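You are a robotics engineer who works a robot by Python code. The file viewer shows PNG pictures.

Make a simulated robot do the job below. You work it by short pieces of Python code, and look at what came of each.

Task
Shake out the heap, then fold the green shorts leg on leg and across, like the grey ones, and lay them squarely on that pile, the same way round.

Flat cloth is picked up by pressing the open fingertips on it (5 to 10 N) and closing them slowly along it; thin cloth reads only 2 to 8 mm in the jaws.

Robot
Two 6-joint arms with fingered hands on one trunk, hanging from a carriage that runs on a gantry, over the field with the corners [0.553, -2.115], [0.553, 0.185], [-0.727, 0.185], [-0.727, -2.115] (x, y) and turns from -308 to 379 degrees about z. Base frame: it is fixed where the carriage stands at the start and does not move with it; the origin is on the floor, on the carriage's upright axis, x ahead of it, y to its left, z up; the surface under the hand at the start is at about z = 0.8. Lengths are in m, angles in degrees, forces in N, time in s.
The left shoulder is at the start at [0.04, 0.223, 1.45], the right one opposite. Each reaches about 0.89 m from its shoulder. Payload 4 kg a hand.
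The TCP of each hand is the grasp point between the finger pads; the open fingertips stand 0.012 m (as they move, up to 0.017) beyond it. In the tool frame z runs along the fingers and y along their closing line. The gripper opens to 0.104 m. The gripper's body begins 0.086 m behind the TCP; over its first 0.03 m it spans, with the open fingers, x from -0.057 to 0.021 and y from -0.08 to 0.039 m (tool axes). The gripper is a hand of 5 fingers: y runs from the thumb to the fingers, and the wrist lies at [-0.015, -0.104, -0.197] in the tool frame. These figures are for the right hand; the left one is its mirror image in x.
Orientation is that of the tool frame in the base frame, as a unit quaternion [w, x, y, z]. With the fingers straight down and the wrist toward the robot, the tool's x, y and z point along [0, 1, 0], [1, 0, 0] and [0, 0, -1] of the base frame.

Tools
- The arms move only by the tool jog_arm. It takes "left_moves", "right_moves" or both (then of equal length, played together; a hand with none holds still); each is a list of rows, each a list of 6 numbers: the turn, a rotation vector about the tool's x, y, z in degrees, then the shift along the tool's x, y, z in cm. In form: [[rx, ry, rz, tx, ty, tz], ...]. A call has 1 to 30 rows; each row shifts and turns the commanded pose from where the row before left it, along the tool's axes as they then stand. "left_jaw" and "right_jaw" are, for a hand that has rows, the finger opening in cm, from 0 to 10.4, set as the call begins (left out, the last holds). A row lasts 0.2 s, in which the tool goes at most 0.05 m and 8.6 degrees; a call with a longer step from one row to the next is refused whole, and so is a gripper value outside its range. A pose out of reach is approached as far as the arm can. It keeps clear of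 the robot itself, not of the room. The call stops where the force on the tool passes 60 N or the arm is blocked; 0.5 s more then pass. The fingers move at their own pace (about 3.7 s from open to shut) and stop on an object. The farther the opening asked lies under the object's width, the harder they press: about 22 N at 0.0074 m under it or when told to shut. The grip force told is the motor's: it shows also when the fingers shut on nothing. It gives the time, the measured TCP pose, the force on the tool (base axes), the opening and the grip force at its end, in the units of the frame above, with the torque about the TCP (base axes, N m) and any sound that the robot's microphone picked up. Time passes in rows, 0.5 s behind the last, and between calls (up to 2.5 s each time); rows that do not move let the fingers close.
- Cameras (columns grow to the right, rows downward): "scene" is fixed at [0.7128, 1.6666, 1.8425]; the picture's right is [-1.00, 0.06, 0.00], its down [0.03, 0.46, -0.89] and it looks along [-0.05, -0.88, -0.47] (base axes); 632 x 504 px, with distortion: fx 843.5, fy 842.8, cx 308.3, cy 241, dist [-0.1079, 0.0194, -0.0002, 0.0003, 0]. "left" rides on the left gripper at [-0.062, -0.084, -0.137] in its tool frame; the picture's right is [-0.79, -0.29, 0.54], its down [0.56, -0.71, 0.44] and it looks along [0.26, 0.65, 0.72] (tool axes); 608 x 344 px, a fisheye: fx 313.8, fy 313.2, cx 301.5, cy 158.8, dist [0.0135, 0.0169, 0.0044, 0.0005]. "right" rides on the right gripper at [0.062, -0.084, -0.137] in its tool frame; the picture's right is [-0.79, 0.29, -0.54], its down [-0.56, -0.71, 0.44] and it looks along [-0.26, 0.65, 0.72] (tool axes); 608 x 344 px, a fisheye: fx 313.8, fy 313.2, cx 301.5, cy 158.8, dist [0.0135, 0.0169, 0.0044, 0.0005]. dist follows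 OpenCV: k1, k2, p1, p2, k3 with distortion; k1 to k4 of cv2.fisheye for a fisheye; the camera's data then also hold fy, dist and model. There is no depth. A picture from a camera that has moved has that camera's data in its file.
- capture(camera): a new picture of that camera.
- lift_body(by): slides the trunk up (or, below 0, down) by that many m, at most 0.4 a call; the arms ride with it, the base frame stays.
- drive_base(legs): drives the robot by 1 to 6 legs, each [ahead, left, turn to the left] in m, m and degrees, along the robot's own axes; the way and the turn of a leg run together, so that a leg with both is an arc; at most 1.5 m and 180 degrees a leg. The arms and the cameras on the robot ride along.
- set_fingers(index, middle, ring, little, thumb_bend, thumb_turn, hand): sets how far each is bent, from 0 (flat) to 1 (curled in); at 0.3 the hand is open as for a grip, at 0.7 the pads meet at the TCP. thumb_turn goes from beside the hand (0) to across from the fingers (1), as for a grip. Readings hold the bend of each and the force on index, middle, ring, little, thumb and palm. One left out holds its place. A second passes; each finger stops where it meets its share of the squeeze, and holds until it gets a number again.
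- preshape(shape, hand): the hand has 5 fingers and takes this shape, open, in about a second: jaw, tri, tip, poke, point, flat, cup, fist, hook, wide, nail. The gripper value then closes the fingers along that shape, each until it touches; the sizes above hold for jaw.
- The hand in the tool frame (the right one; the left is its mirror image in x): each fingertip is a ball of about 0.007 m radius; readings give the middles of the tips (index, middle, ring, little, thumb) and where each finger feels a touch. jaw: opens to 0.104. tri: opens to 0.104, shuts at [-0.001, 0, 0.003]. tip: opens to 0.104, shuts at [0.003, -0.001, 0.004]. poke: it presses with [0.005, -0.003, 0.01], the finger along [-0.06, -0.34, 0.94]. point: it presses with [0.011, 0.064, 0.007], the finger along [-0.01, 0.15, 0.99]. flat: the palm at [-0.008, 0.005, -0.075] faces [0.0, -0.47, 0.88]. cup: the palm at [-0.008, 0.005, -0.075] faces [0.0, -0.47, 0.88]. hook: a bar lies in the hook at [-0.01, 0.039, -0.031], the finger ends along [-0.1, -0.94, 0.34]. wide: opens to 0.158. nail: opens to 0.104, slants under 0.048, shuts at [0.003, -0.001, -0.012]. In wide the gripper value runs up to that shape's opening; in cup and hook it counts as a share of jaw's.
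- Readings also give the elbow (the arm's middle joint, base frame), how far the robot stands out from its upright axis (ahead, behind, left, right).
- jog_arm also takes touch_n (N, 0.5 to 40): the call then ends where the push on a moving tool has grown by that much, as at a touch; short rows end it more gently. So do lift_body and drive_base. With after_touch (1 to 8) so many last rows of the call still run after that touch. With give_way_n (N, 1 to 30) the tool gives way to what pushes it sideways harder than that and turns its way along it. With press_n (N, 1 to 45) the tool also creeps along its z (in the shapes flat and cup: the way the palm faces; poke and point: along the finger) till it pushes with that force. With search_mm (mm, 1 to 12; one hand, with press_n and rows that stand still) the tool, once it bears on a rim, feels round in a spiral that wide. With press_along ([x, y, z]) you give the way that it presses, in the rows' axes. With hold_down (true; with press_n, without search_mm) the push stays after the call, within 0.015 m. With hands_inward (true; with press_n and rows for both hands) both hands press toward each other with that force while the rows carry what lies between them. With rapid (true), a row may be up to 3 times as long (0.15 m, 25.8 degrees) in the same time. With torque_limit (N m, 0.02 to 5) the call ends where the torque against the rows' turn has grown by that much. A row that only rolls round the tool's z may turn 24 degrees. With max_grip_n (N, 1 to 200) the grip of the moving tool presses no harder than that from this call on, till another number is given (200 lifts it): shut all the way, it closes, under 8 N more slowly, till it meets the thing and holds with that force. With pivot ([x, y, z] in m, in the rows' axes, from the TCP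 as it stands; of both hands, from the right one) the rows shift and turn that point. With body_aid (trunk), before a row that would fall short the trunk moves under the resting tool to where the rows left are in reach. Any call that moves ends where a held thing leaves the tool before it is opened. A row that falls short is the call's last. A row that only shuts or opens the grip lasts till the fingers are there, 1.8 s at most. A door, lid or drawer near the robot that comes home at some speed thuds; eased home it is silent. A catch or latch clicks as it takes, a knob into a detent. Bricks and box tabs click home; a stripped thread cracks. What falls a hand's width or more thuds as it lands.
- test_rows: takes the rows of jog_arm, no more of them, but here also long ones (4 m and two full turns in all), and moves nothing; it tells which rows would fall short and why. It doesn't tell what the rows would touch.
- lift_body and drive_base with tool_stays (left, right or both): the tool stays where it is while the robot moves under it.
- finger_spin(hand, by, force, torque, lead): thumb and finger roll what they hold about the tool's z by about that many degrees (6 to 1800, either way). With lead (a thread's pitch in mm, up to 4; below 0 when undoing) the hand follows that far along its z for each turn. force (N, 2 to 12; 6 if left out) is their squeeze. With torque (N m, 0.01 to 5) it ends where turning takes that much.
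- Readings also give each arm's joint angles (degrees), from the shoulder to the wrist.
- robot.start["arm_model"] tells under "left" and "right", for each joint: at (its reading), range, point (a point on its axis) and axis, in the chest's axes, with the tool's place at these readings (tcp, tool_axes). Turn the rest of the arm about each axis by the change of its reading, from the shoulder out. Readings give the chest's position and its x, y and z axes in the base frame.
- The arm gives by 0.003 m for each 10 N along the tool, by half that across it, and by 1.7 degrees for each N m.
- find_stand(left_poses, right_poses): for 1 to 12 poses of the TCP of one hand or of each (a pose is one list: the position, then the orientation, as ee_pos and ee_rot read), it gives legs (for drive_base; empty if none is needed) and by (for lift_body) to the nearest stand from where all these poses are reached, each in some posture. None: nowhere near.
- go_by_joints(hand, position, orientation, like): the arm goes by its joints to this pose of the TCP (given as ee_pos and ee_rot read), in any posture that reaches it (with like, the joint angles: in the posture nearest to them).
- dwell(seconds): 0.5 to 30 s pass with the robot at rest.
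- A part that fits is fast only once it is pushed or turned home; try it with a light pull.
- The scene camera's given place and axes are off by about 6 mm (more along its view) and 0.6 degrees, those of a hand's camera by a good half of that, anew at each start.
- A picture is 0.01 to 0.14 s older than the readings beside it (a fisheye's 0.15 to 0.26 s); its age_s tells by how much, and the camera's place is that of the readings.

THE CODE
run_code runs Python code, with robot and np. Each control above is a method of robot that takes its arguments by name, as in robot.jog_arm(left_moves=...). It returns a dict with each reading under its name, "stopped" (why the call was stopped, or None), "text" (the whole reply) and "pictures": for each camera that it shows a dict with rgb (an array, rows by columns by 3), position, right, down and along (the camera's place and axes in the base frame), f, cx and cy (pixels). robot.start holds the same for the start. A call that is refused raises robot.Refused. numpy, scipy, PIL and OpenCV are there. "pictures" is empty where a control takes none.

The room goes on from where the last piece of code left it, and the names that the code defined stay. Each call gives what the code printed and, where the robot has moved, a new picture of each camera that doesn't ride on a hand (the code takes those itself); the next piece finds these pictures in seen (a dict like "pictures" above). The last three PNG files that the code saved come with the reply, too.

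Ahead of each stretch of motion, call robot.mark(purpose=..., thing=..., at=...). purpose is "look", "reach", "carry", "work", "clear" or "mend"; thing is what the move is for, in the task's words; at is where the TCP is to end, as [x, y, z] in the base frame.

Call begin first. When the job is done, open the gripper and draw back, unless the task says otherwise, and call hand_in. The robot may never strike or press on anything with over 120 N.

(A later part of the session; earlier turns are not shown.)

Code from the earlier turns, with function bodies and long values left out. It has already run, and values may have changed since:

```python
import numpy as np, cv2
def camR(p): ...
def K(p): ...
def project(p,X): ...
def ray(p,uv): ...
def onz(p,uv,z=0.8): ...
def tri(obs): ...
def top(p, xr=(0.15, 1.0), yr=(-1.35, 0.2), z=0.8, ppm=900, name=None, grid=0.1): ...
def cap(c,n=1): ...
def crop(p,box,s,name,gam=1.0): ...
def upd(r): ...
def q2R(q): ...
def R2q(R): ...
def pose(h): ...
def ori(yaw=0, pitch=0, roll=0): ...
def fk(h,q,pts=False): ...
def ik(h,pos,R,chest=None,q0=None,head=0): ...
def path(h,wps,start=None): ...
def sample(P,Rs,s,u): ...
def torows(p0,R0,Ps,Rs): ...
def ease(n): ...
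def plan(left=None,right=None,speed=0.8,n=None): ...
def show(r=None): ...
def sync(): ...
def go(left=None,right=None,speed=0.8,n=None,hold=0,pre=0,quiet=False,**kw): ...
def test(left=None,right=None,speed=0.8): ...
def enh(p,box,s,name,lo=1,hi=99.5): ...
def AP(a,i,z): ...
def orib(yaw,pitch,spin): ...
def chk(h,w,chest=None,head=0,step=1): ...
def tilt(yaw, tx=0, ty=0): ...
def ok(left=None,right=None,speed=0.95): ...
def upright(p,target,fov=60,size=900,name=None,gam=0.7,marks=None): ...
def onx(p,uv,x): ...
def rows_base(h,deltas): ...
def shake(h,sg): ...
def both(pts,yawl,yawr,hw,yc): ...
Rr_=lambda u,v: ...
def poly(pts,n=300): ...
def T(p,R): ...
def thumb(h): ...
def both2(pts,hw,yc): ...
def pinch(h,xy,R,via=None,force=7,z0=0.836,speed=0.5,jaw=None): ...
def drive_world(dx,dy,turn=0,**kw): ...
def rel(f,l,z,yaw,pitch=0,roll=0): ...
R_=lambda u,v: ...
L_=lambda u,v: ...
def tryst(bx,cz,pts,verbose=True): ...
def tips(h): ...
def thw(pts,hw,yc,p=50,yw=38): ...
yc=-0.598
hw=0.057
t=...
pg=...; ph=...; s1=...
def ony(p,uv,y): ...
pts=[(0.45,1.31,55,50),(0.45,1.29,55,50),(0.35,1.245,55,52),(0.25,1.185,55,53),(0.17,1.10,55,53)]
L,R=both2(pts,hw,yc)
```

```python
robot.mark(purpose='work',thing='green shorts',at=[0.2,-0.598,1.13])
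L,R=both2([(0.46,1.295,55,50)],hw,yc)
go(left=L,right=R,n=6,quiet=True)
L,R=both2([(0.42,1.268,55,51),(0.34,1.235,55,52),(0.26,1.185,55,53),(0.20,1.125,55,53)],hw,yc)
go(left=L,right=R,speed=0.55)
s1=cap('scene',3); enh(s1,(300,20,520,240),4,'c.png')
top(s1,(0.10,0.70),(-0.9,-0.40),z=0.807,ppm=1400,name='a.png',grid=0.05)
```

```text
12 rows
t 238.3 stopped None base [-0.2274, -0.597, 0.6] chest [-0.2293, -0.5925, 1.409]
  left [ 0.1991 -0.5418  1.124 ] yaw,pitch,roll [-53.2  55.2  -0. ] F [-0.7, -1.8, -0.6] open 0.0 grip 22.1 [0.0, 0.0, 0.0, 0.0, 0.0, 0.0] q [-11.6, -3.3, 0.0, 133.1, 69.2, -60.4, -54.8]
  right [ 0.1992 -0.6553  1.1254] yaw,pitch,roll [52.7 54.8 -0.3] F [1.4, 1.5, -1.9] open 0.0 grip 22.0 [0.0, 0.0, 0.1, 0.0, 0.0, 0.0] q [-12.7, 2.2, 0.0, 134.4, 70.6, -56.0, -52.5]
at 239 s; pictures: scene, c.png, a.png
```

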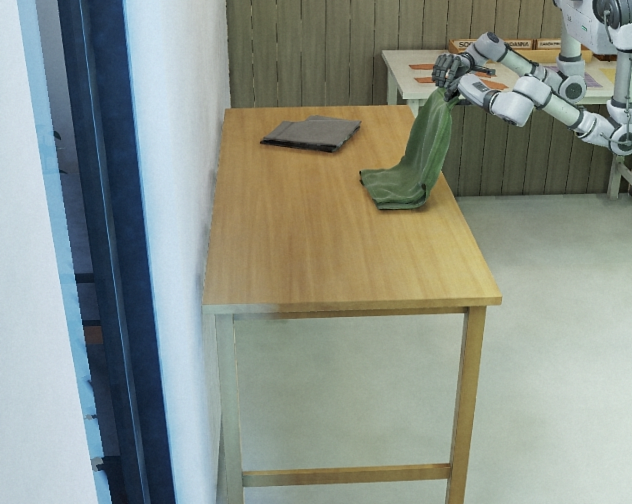

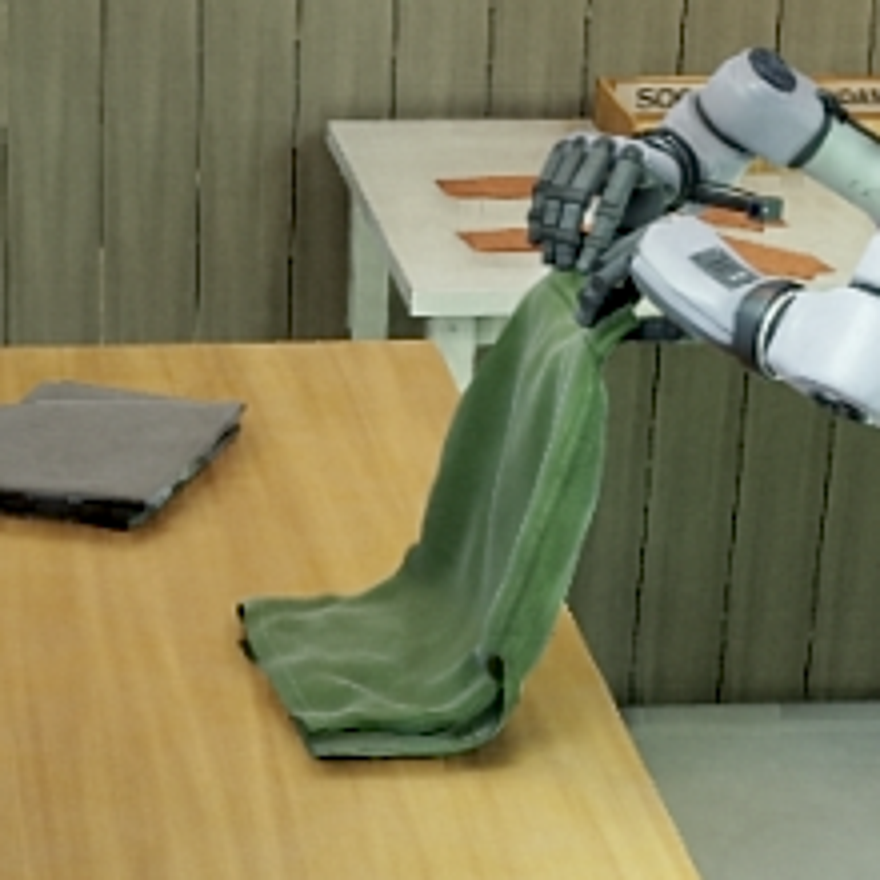

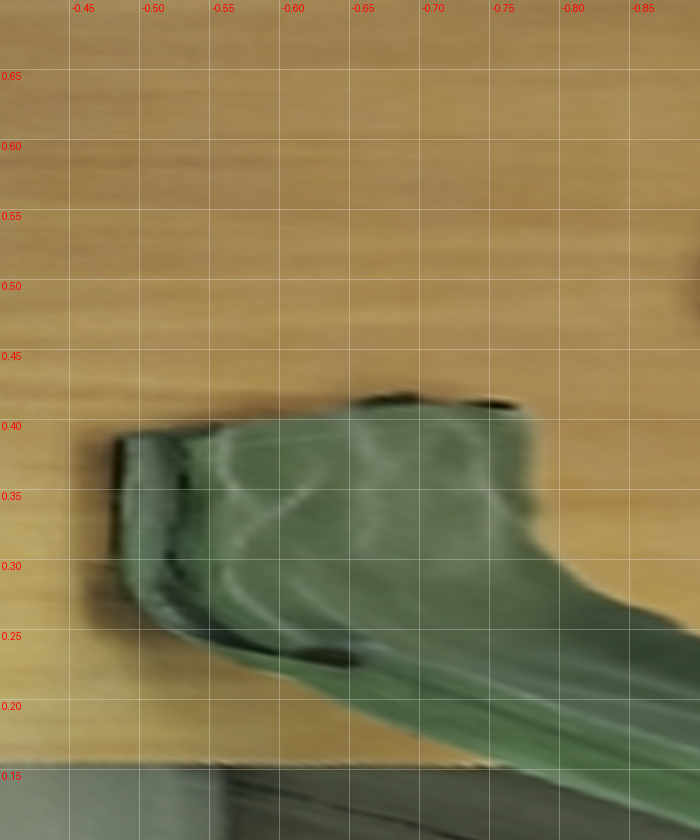

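```python
robot.mark(purpose='work',thing='green shorts',at=[0.09,-0.598,1.07])
L,R=both2([(0.15,1.115,55,53),(0.095,1.07,52,53)],hw,yc)
R=[((p[0]-0.003,p[1],p[2]+0.007),o) for p,o in R]
t=ok(left=L,right=R,speed=0.4); print(t)
if t=='OK':
    go(left=L,right=R,speed=0.4)
    s1=cap('scene',3); enh(s1,(320,40,540,260),4,'c.png')
    top(s1,(0.08,0.55),(-0.9,-0.40),z=0.807,ppm=1400,name='a.png',grid=0.05)
```

```text
OK
7 rows
t 240.6 stopped None base [-0.2274, -0.597, 0.6] chest [-0.2291, -0.5923, 1.409]
  left [ 0.0941 -0.541   1.0689] yaw,pitch,roll [-53.1  52.1   0.1] F [-1.1, -2.5, 0.0] open 0.0 grip 21.7 [0.0, 0.0, 0.1, 0.0, 0.1, 0.0] q [-31.9, -1.5, 0.0, 139.5, 75.7, -57.1, -68.4]
  right [ 0.0912 -0.6548  1.0775] yaw,pitch,roll [52.7 52.  -0.2] F [1.2, 2.9, -2.1] open 0.0 grip 21.5 [0.1, 0.0, 0.0, 0.0, 0.1, 0.1] q [-33.8, 4.2, 0.0, 141.9, 77.2, -51.5, -66.0]
at 241 s; pictures: scene, c.png, a.png
```

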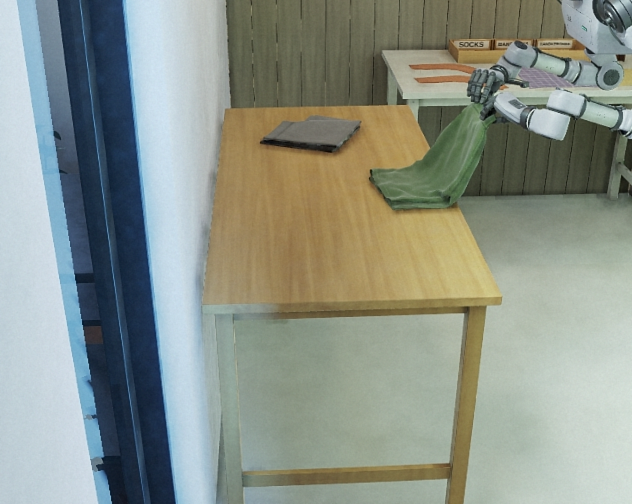

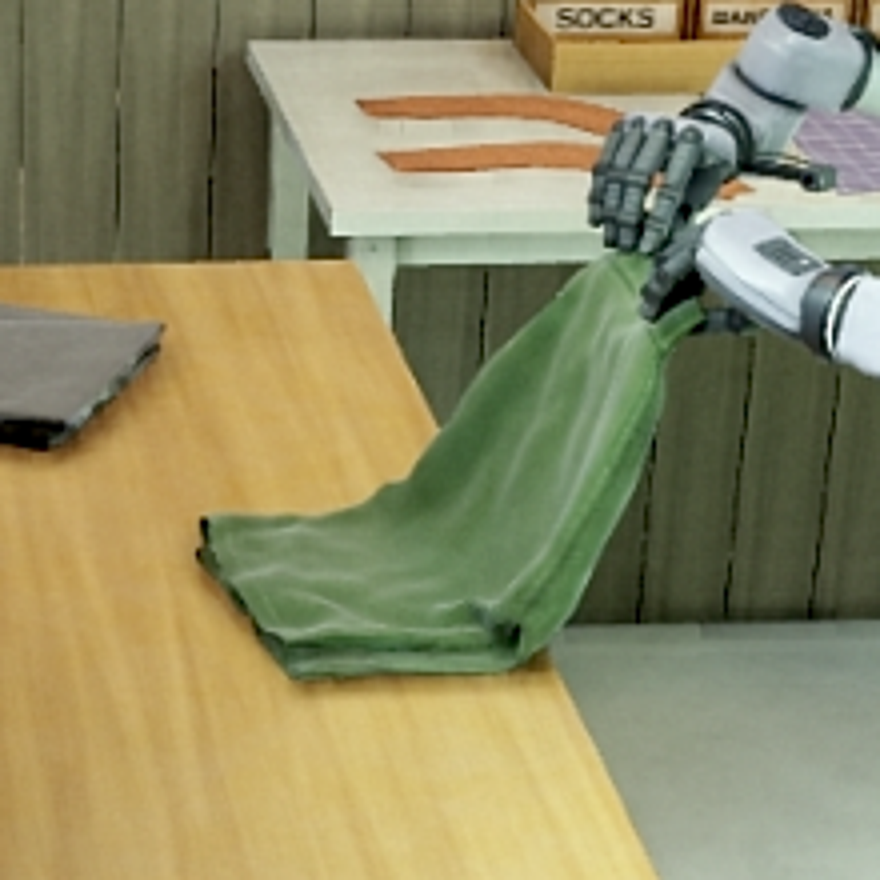

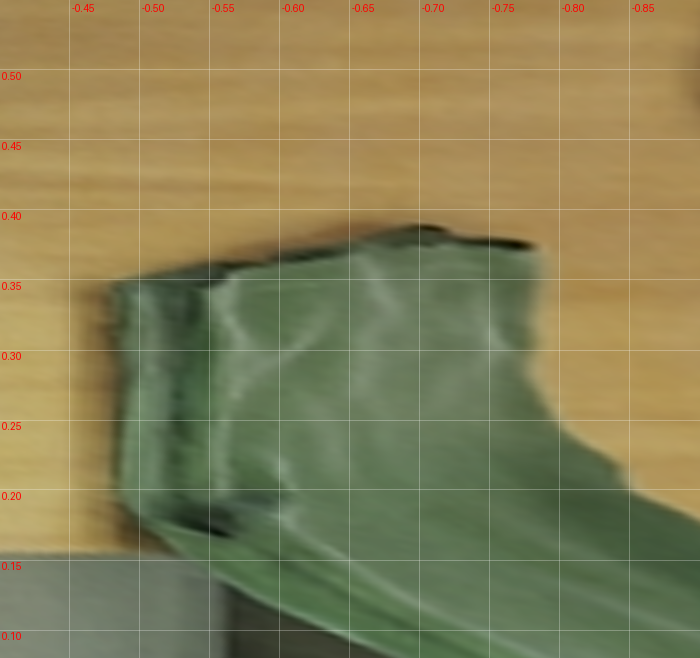

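```python
robot.mark(purpose='work',thing='green shorts',at=[0.05,-0.568,1.072])
for pt,yw in ((62,53),(66,55),(70,55)):
    L,R=both2([(0.05,1.069,pt,yw)],hw,yc+0.03)
    R=[((p[0]-0.006,p[1]+0.001,p[2]+0.008),o) for p,o in R]
    t=ok(left=L,right=R,speed=0.4); print(pt,t)
    if t=='OK': break
if t=='OK':
    go(left=L,right=R,speed=0.35)
    s1=cap('scene',3); enh(s1,(320,40,540,260),4,'c.png')
    top(s1,(0.08,0.55),(-0.9,-0.40),z=0.807,ppm=1400,name='a.png',grid=0.05)
    pg=cap('right',2); enh(pg,(0,0,608,344),2,'b.png')
```

```text
62 OK
4 rows
t 242.2 stopped None base [-0.2274, -0.597, 0.6] chest [-0.229, -0.5926, 1.409]
  left [ 0.0496 -0.5114  1.0685] yaw,pitch,roll [-52.8  61.8  -0.1] F [-1.2, -0.6, -0.4] open 0.0 grip 21.7 [0.0, 0.2, 0.1, 0.0, 0.0, 0.1] q [-40.1, 22.2, 0.0, 135.0, 117.8, -38.1, -96.9]
  right [ 0.0437 -0.6244  1.0775] yaw,pitch,roll [52.6 61.7 -0.3] F [1.1, 1.1, -2.1] open 0.0 grip 21.7 [0.0, 0.0, 0.1, 0.0, 0.1, 0.0] q [-42.5, 1.4, 0.0, 139.2, 96.9, -50.6, -88.7]
at 243 s; pictures: scene, c.png, a.png, b.png
```

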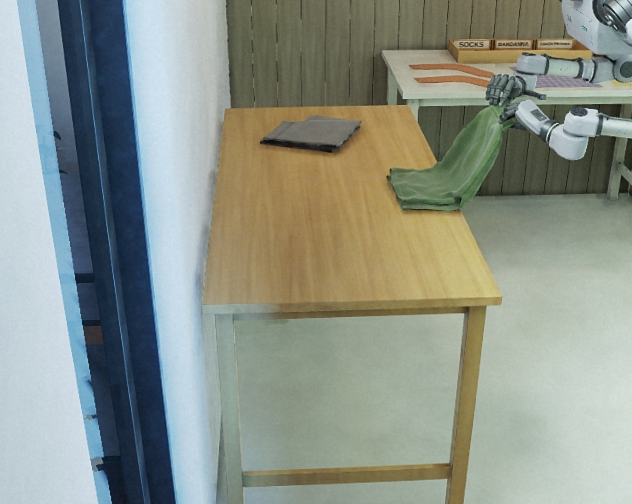

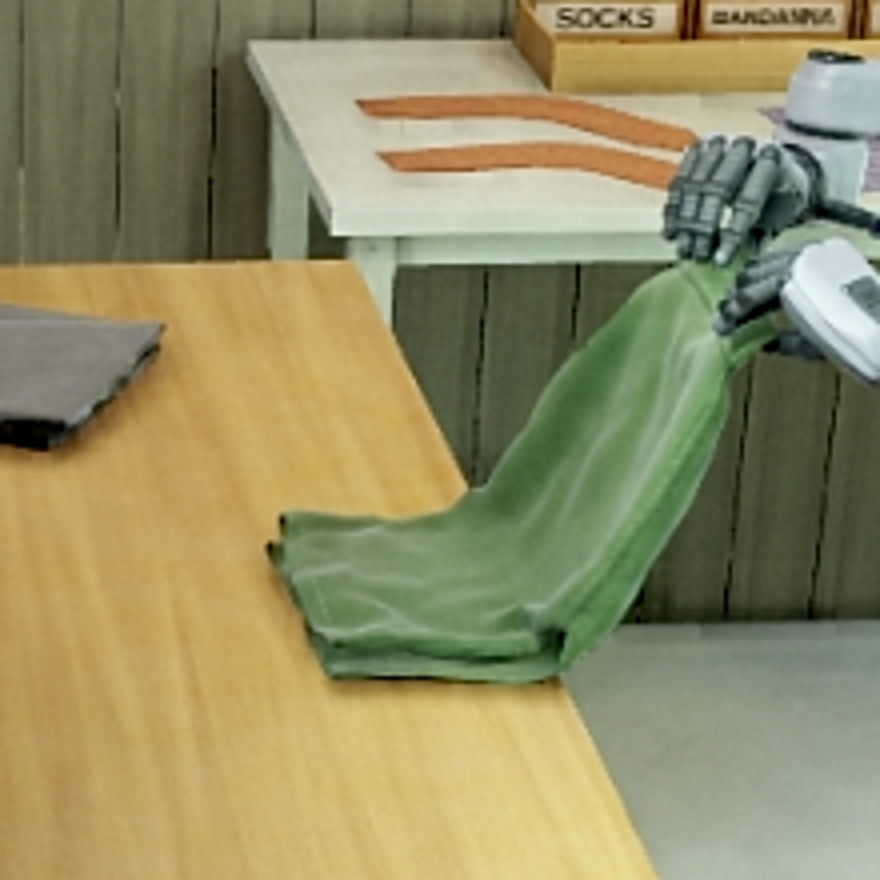

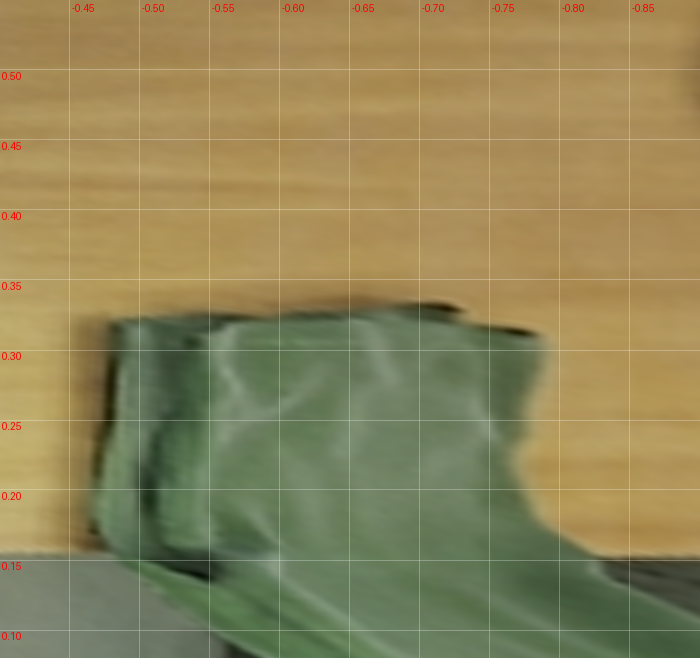

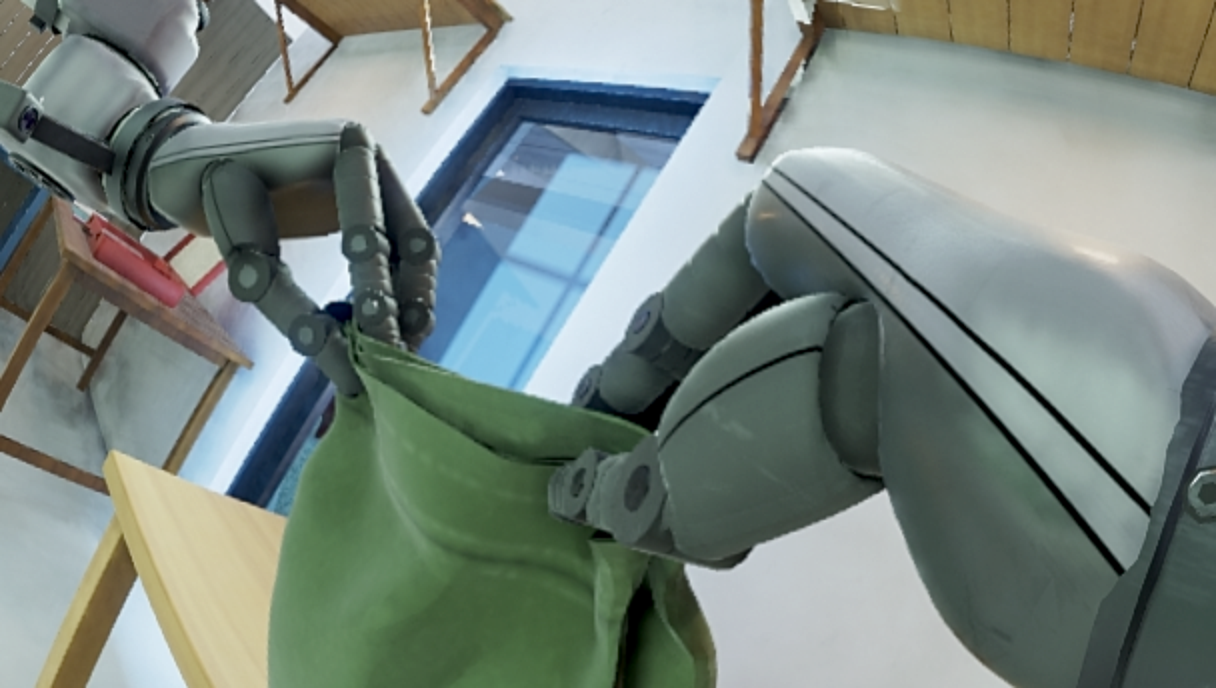

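```python
yc2=-0.583
def arc(pe,ye,pm=0):
    return [(0.14,1.06,58,53),(0.23,1.03,50+pm,55),(0.31,0.975,40+pm,(55+ye)/2),(0.36,0.90,(40+pm+pe)/2-3,ye),(0.377,0.848,pe,ye)]
for pe,ye,pm in ((5,60,0),(5,70,0),(15,60,0),(15,66,0),(15,66,6),(25,55,4),(25,62,4),(30,55,6),(35,50,6)):
    L,R=both2(arc(pe,ye,pm),hw,yc2); print(pe,ye,pm,ok(left=L,right=R)[:140])
```

```text
5 60 0 OK
5 70 0 OK
15 60 0 OK
15 66 0 OK
15 66 6 OK
25 55 4 OK
25 62 4 OK
30 55 6 OK
35 50 6 OK
at 243 s; pictures: scene
```

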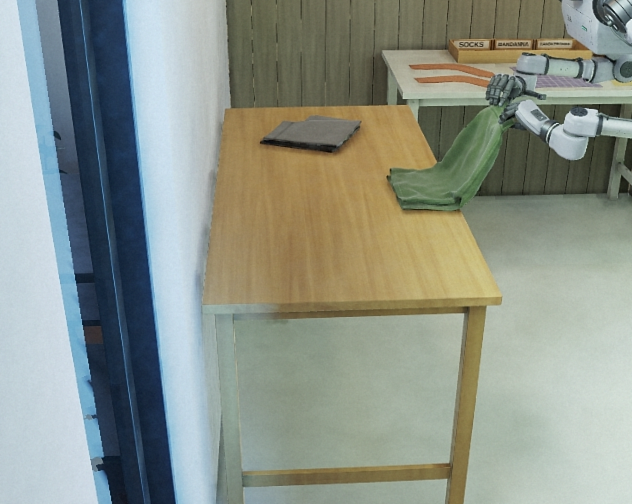

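```python
best=None
for pe,ye in ((5,42),(5,46),(8,46),(5,50),(8,52),(5,55),(5,60)):
    L,R=both2(arc(pe,ye,0),hw,yc2); t=ok(left=L,right=R); print(pe,ye,t[:100])
    if t=='OK' and best is None: best=(pe,ye)
pe,ye=best
robot.mark(purpose='work',thing='green shorts, fold across',at=[0.365,yc2,0.885])
a=arc(pe,ye,0)[:4]; a[3]=(0.362,0.885,pe+8,ye)
L,R=both2(a,hw,yc2)
t=ok(left=L,right=R,speed=0.6); print(t)
if t=='OK':
    go(left=L,right=R,speed=0.6)
    s1=cap('scene',3); enh(s1,(340,120,520,240),5,'c.png')
    pg=cap('right',2); ph=cap('left',2)
    top(pg,(0.05,0.55),(-0.86,-0.42),z=0.825,ppm=1400,name='a.png',grid=0.05)
    top(ph,(0.05,0.55),(-0.86,-0.42),z=0.825,ppm=1400,name='b.png',grid=0.05)
```

```text
5 42 left hand would fall short: row 11, 12, 13 (row 11: the arm would meet the robot's body; short by 0.
5 46 right hand would fall short: row 11, 12, 13 (row 11: the arm would meet the robot's body; short by 0
8 46 OK
5 50 OK
8 52 OK
5 55 OK
5 60 OK
right hand would fall short: row 15 (row 15: the arm would meet the robot's body; short by 0.01 m and 2.0 degrees; another posture of the arm reaches the last pose; with
at 243 s; pictures: scene
```

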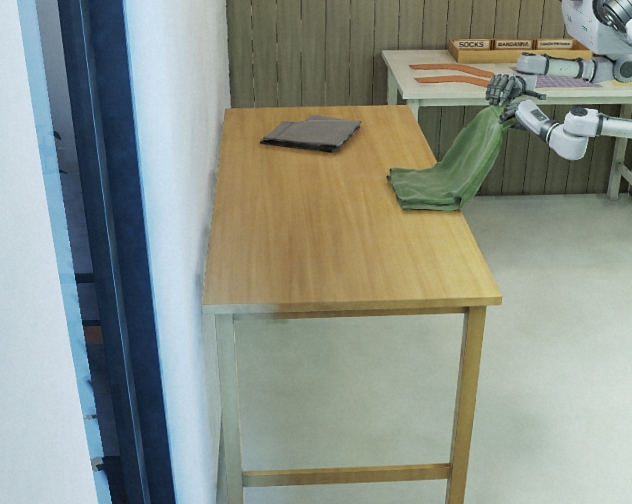

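```python
pe,ye=8,51
a=arc(pe,ye,0)[:4]; a[3]=(0.362,0.885,19,ye)
L,R=both2(a,hw,yc2)
t=ok(left=L,right=R,speed=0.6); print(t)
if t=='OK':
    robot.mark(purpose='work',thing='green shorts, fold across',at=[0.362,yc2,0.885])
    go(left=L,right=R,speed=0.6)
    s1=cap('scene',3); enh(s1,(340,120,520,240),5,'c.png')
    pg=cap('right',2); ph=cap('left',2)
    top(pg,(0.05,0.55),(-0.86,-0.42),z=0.825,ppm=1400,name='a.png',grid=0.05)
    top(ph,(0.05,0.55),(-0.86,-0.42),z=0.825,ppm=1400,name='b.png',grid=0.05)
```

```text
OK
15 rows
t 246.5 stopped None base [-0.2274, -0.597, 0.6] chest [-0.2292, -0.5924, 1.409]
  left [ 0.3614 -0.5294  0.8845] yaw,pitch,roll [-51.1  19.1  -0.5] F [-0.2, -6.3, 0.0] open 0.0 grip 22.5 [0.1, 0.0, 0.0, 0.1, 0.0, 0.1] q [20.9, -8.5, 0.0, 70.9, 39.6, -58.5, -62.1]
  right [ 0.3622 -0.6392  0.8863] yaw,pitch,roll [51.  19.3  0.1] F [0.5, 6.3, -0.5] open 0.0 grip 22.3 [0.0, 0.0, 0.1, 0.0, 0.1, 0.0] q [20.1, -9.5, 0.0, 72.0, 37.7, -57.5, -60.8]
at 246 s; pictures: scene, c.png, a.png, b.png
```

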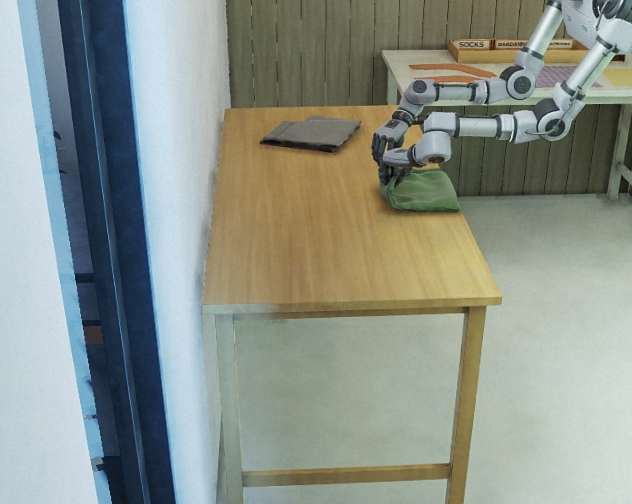

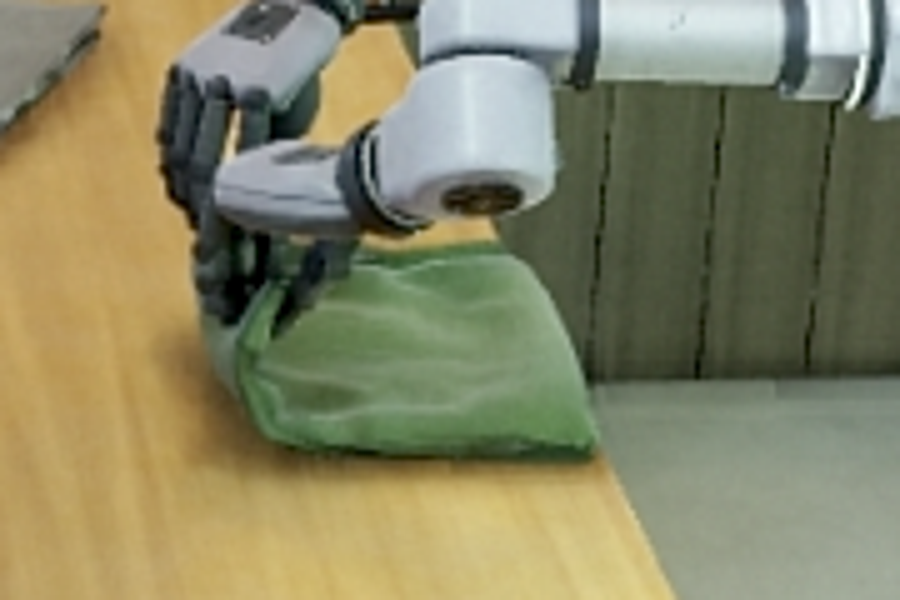

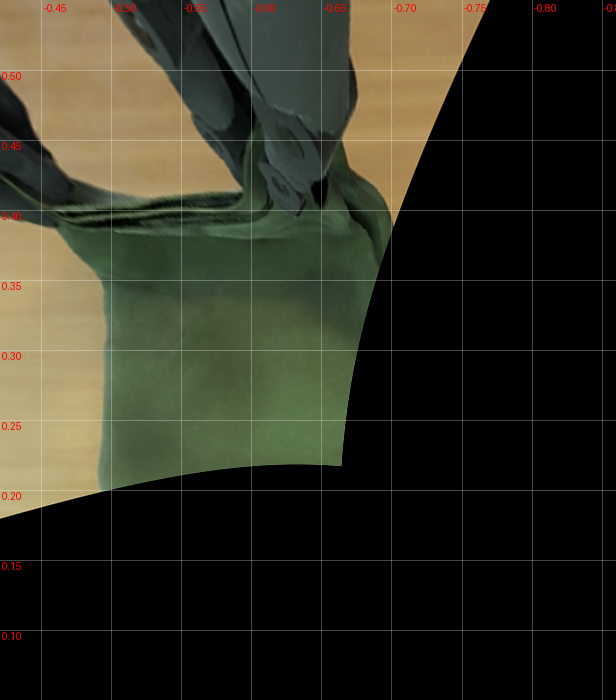

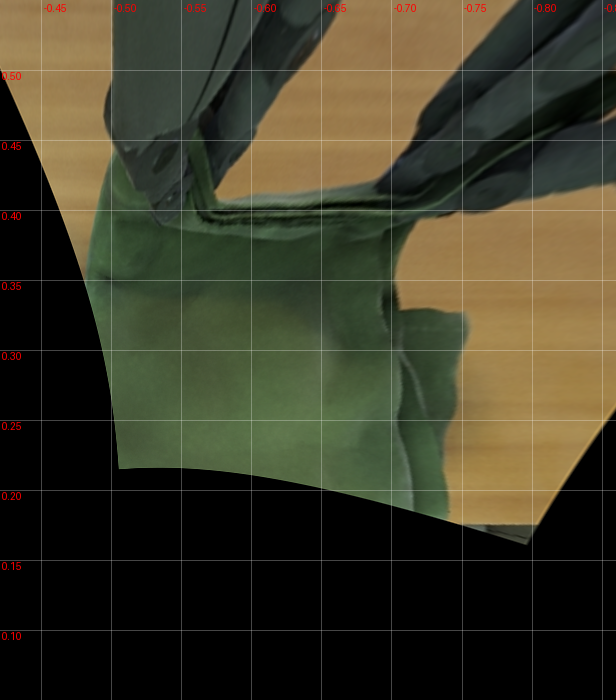

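```python
s1=cap('scene',6); enh(s1,(370,150,480,225),9,'c.png')
top(s1,(0.08,0.5),(-0.9,-0.40),z=0.815,ppm=1600,name='a.png',grid=0.05)
enh(ph,(0,0,608,344),2,'b.png')
```

```text
at 246 s; pictures: c.png, a.png, b.png
```

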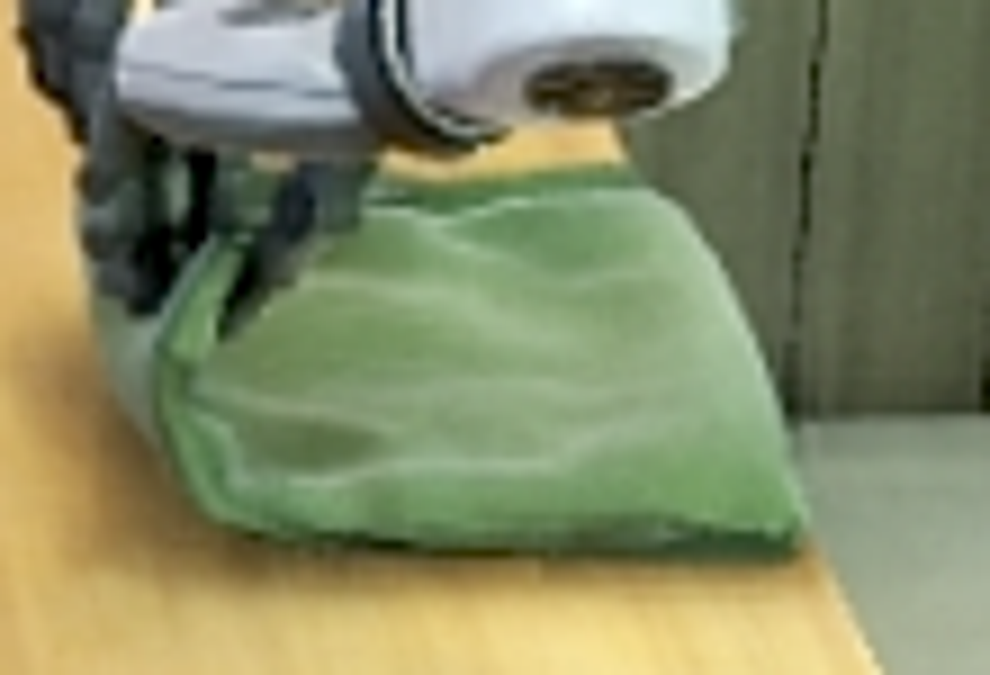

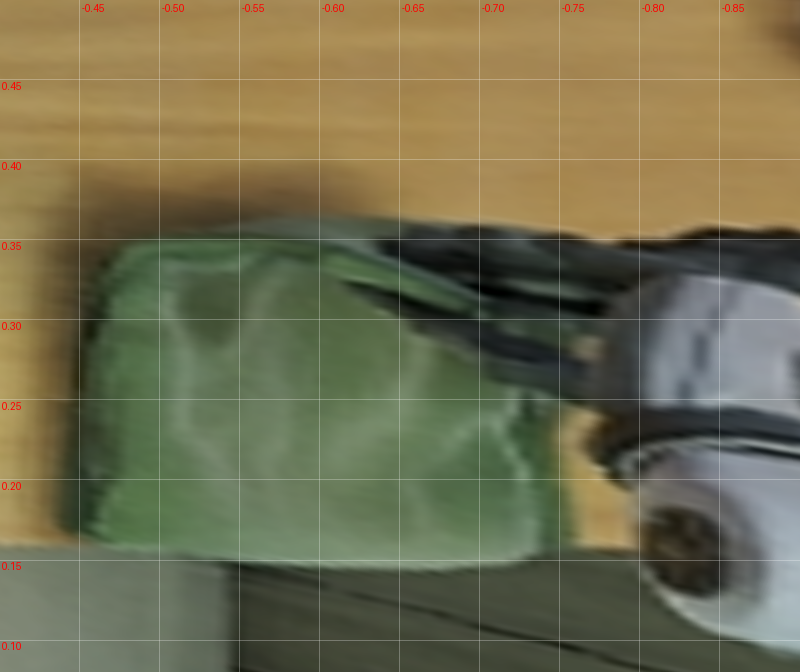

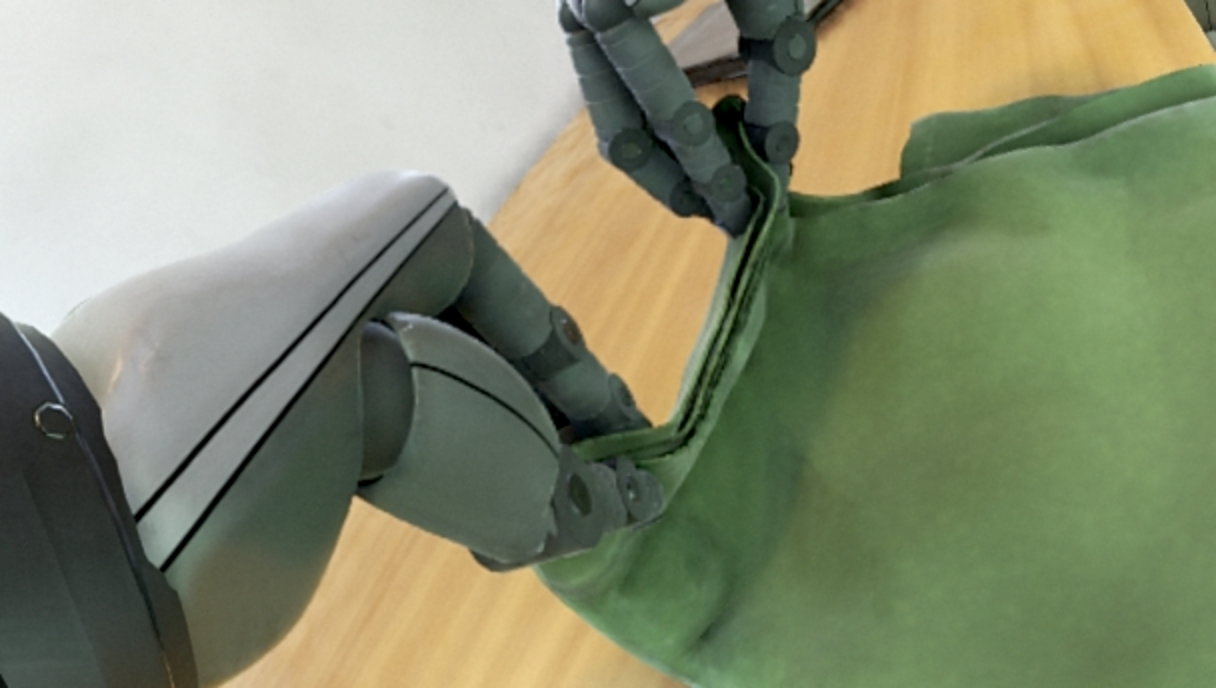

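```python
def both3(pts,yc):
    return [((x,yc+w,z),ori(-yw,p)) for x,z,p,yw,w in pts],[((x,yc-w,z),ori(yw,p)) for x,z,p,yw,w in pts]
A=[(0.27,0.99,40,54,0.054),(0.17,1.065,52,54,0.055),(0.105,1.055,56,54,0.055)]
B=[(0.13,1.035,54,54,0.055),(0.20,0.995,46,54,0.0545),(0.28,0.93,34,53,0.0535),(0.34,0.872,20,52,0.052)]
L,R=both3(A+B,yc2); t=ok(left=L,right=R); print(t)
if t=='OK':
    robot.mark(purpose='mend',thing='green shorts, fold across',at=[0.34,yc2,0.872])
    L,R=both3(A,yc2); go(left=L,right=R,speed=0.6,quiet=True)
    s0=cap('scene',1); enh(s0,(340,60,540,240),4,'b.png')
    L,R=both3(B,yc2); go(left=L,right=R,speed=0.5)
    s1=cap('scene',4); enh(s1,(370,150,480,225),9,'c.png')
    top(s1,(0.08,0.5),(-0.9,-0.40),z=0.815,ppm=1600,name='a.png',grid=0.05)
```

```text
OK
12 rows
t 252.7 stopped None base [-0.2274, -0.597, 0.6] chest [-0.2292, -0.5924, 1.409]
  left [ 0.34   -0.5323  0.871 ] yaw,pitch,roll [-52.   20.1  -0.2] F [-0.5, -1.2, 0.3] open 0.0 grip 22.2 [0.0, 0.0, 0.0, 0.0, 0.0, 0.1] q [17.3, -8.5, 0.0, 73.4, 41.5, -58.2, -64.6]
  right [ 0.3399 -0.6367  0.8726] yaw,pitch,roll [51.8 19.9 -0.1] F [0.8, 1.3, -0.8] open 0.0 grip 22.1 [0.1, 0.0, 0.0, 0.1, 0.1, 0.0] q [16.4, -9.7, 0.0, 74.8, 39.0, -57.3, -63.2]
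at 253 s; pictures: scene, b.png, c.png, a.png
```

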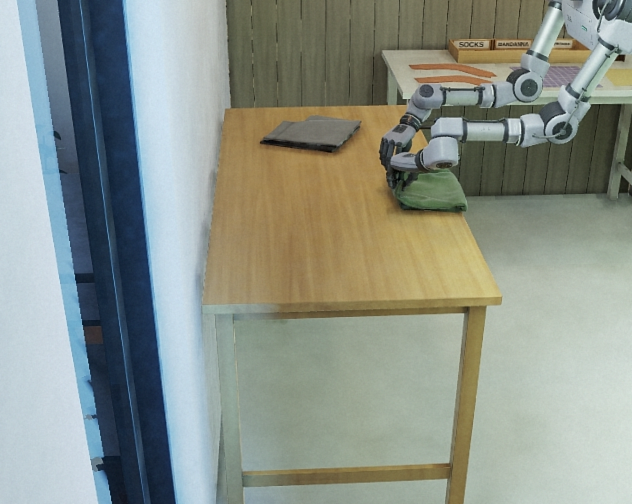

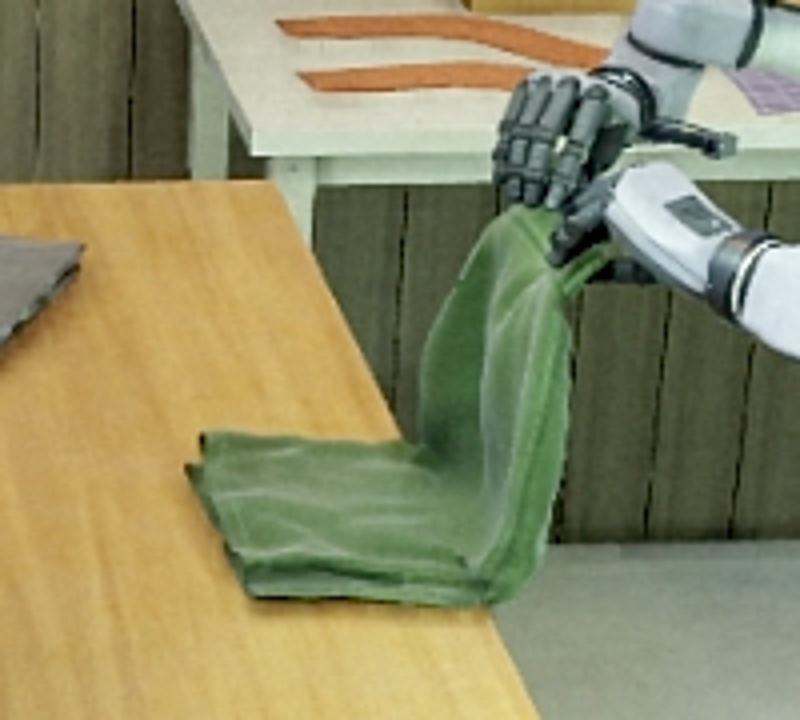

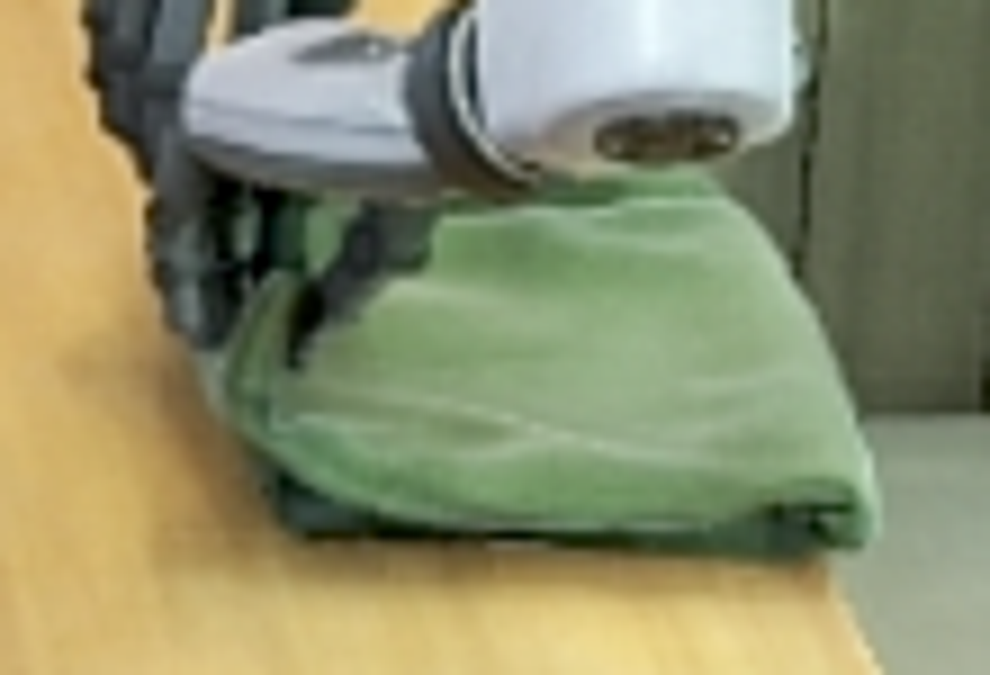

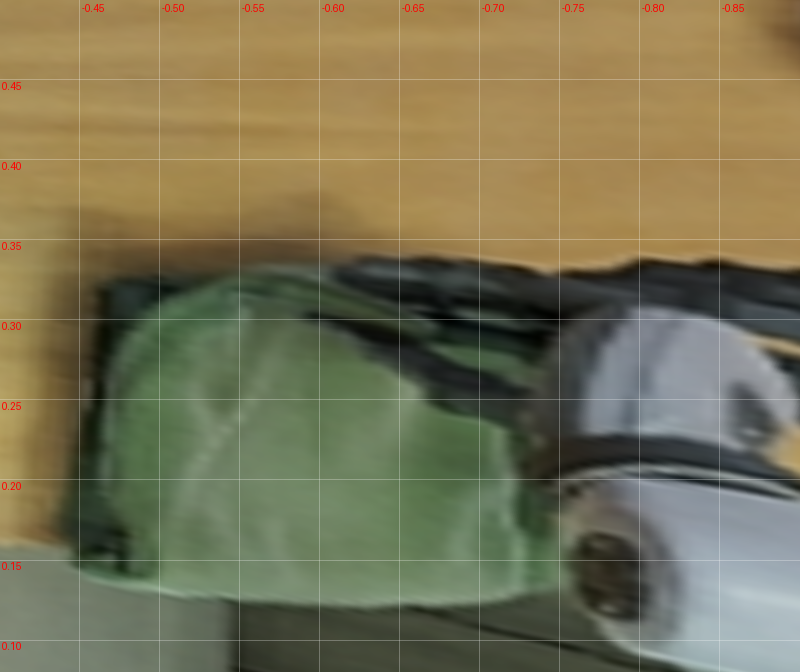

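```python
A=[(0.358,0.853,14,51,0.051),(0.370,0.840,10,50,0.0505)]
B=[(0.372,0.842,11,50,0.057)]
C=[(0.398,0.872,17,50,0.066),(0.385,0.93,20,50,0.09),(0.30,1.0,14,48,0.125)]
L,R=both3(A+B+C,yc2); t=ok(left=L,right=R); print(t)
if t=='OK':
    robot.mark(purpose='work',thing='green shorts, fold across',at=[0.37,yc2,0.84])
    L,R=both3(A,yc2); go(left=L,right=R,speed=0.35)
    robot.mark(purpose='clear',thing='green shorts',at=[0.30,yc2,1.0])
    L,R=both3(B,yc2); go(left=L,right=R,n=5,left_jaw=3.0,right_jaw=3.0,quiet=True)
    L,R=both3(C,yc2); go(left=L,right=R,speed=0.55)
    s1=cap('scene',4); enh(s1,(370,150,480,225),9,'c.png')
    pg=cap('right',3); ph=cap('left',3)
    top(pg,(0.08,0.50),(-0.84,-0.44),z=0.825,ppm=1800,name='a.png',grid=0.05)
    top(ph,(0.08,0.50),(-0.84,-0.44),z=0.825,ppm=1800,name='b.png',grid=0.05)
```

```text
OK
5 rows
t 255.0 stopped None base [-0.2274, -0.597, 0.6] chest [-0.2292, -0.5924, 1.409]
  left [ 0.3697 -0.5334  0.8394] yaw,pitch,roll [-50.   10.1  -0. ] F [-0.8, -1.6, 0.5] open 0.0 grip 22.0 [0.0, 0.1, 0.1, 0.1, 0.1, 0.0] q [27.6, -10.8, 0.0, 54.7, 30.4, -52.8, -60.5]
  right [ 0.3697 -0.6354  0.84  ] yaw,pitch,roll [49.7  9.9 -0. ] F [0.0, 2.1, 0.5] open 0.0 grip 21.8 [0.1, 0.1, 0.1, 0.0, 0.0, 0.0] q [26.8, -11.7, 0.0, 55.7, 28.4, -52.0, -58.5]
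9 rows
t 258.7 stopped None base [-0.2274, -0.597, 0.6] chest [-0.2291, -0.5924, 1.409]
  left [ 0.2994 -0.4581  0.9984] yaw,pitch,roll [-48.1  14.    0.2] F [-0.2, 0.5, 0.0] open 0.0302 grip 0.2 [0.0, 0.0, 0.0, 0.0, 0.0, 0.0] q [11.6, -4.6, 0.0, 106.5, 31.9, -81.6, -43.3]
  right [ 0.2992 -0.7094  1.0007] yaw,pitch,roll [47.8 13.8 -0.3] F [0.6, 0.2, -0.3] open 0.031 grip 0.0 [0.1, 0.0, 0.0, 0.1, 0.0, 0.0] q [11.0, -6.8, 0.0, 107.5, 28.8, -81.7, -42.8]
at 259 s; pictures: scene, c.png, a.png, b.png
```

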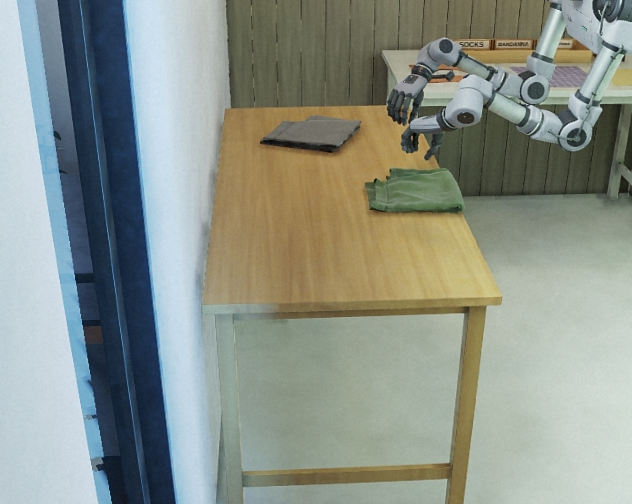

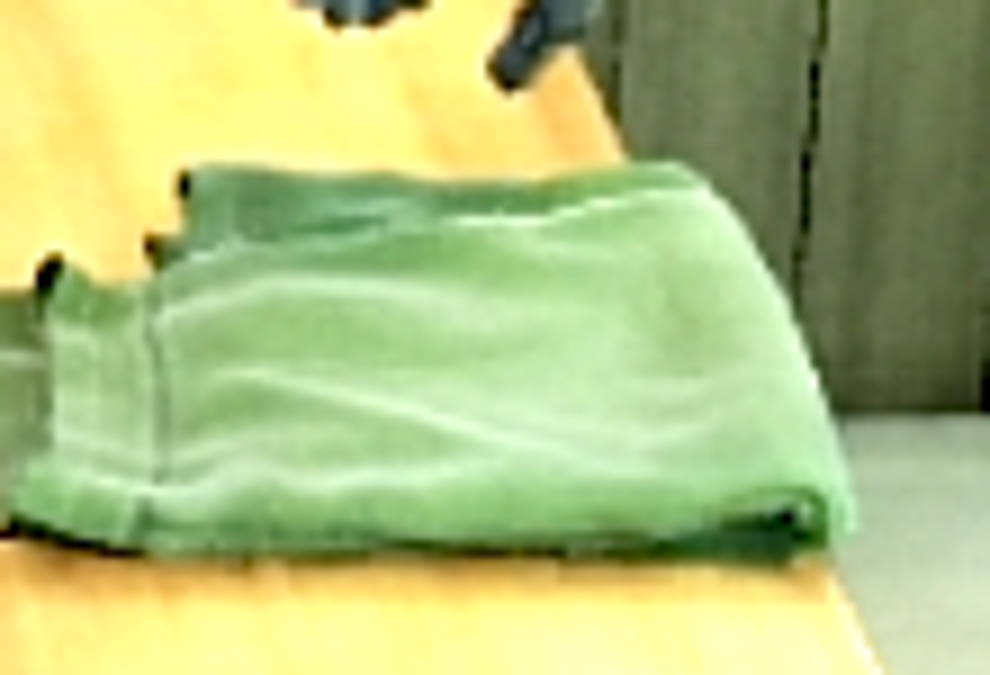

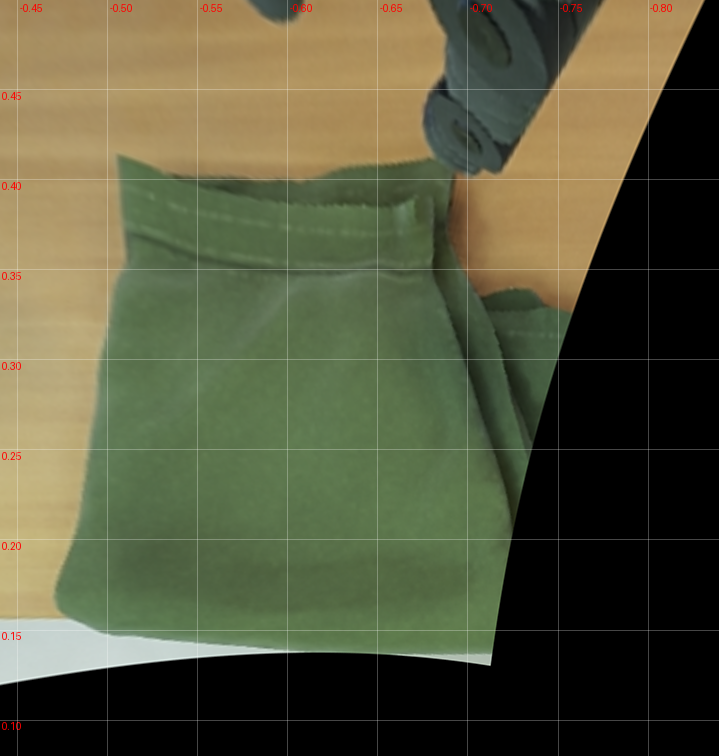

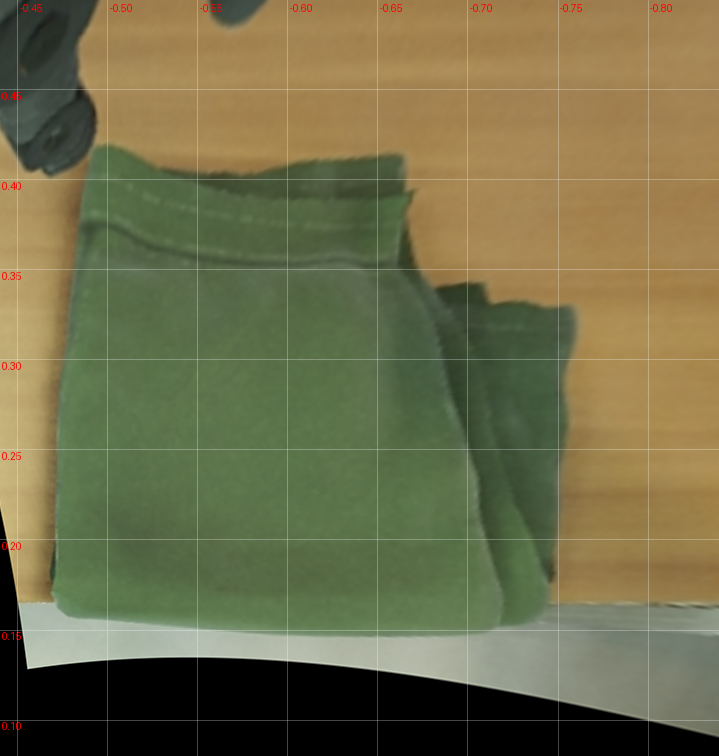

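```python
G=np.array([[0.74,-1.055,0.83],[0.66,-1.235,0.83],[0.555,-1.295,0.82],[0.38,-1.215,0.83],[0.485,-0.94,0.83]])
ph=cap('left',6); s1=cap('scene',8)
print(np.round(project(ph,G)),np.round(project(s1,G)))
enh(ph,(0,0,608,344),2,'a.png')
crop(s1,(250,100,375,165),9,'b.png',1.0)
top(s1,(0.3,0.85),(-1.4,-0.85),z=0.83,ppm=1500,name='c.png',grid=0.05)
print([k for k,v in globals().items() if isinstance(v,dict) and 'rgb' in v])
```

```text
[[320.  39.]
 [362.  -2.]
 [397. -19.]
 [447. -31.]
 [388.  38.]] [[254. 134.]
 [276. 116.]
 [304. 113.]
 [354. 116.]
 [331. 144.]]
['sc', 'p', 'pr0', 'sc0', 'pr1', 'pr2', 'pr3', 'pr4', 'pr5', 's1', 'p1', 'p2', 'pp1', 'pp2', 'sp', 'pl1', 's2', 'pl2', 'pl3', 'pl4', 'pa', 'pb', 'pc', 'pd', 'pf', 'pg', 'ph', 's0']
at 259 s; pictures: a.png, b.png, c.png
```

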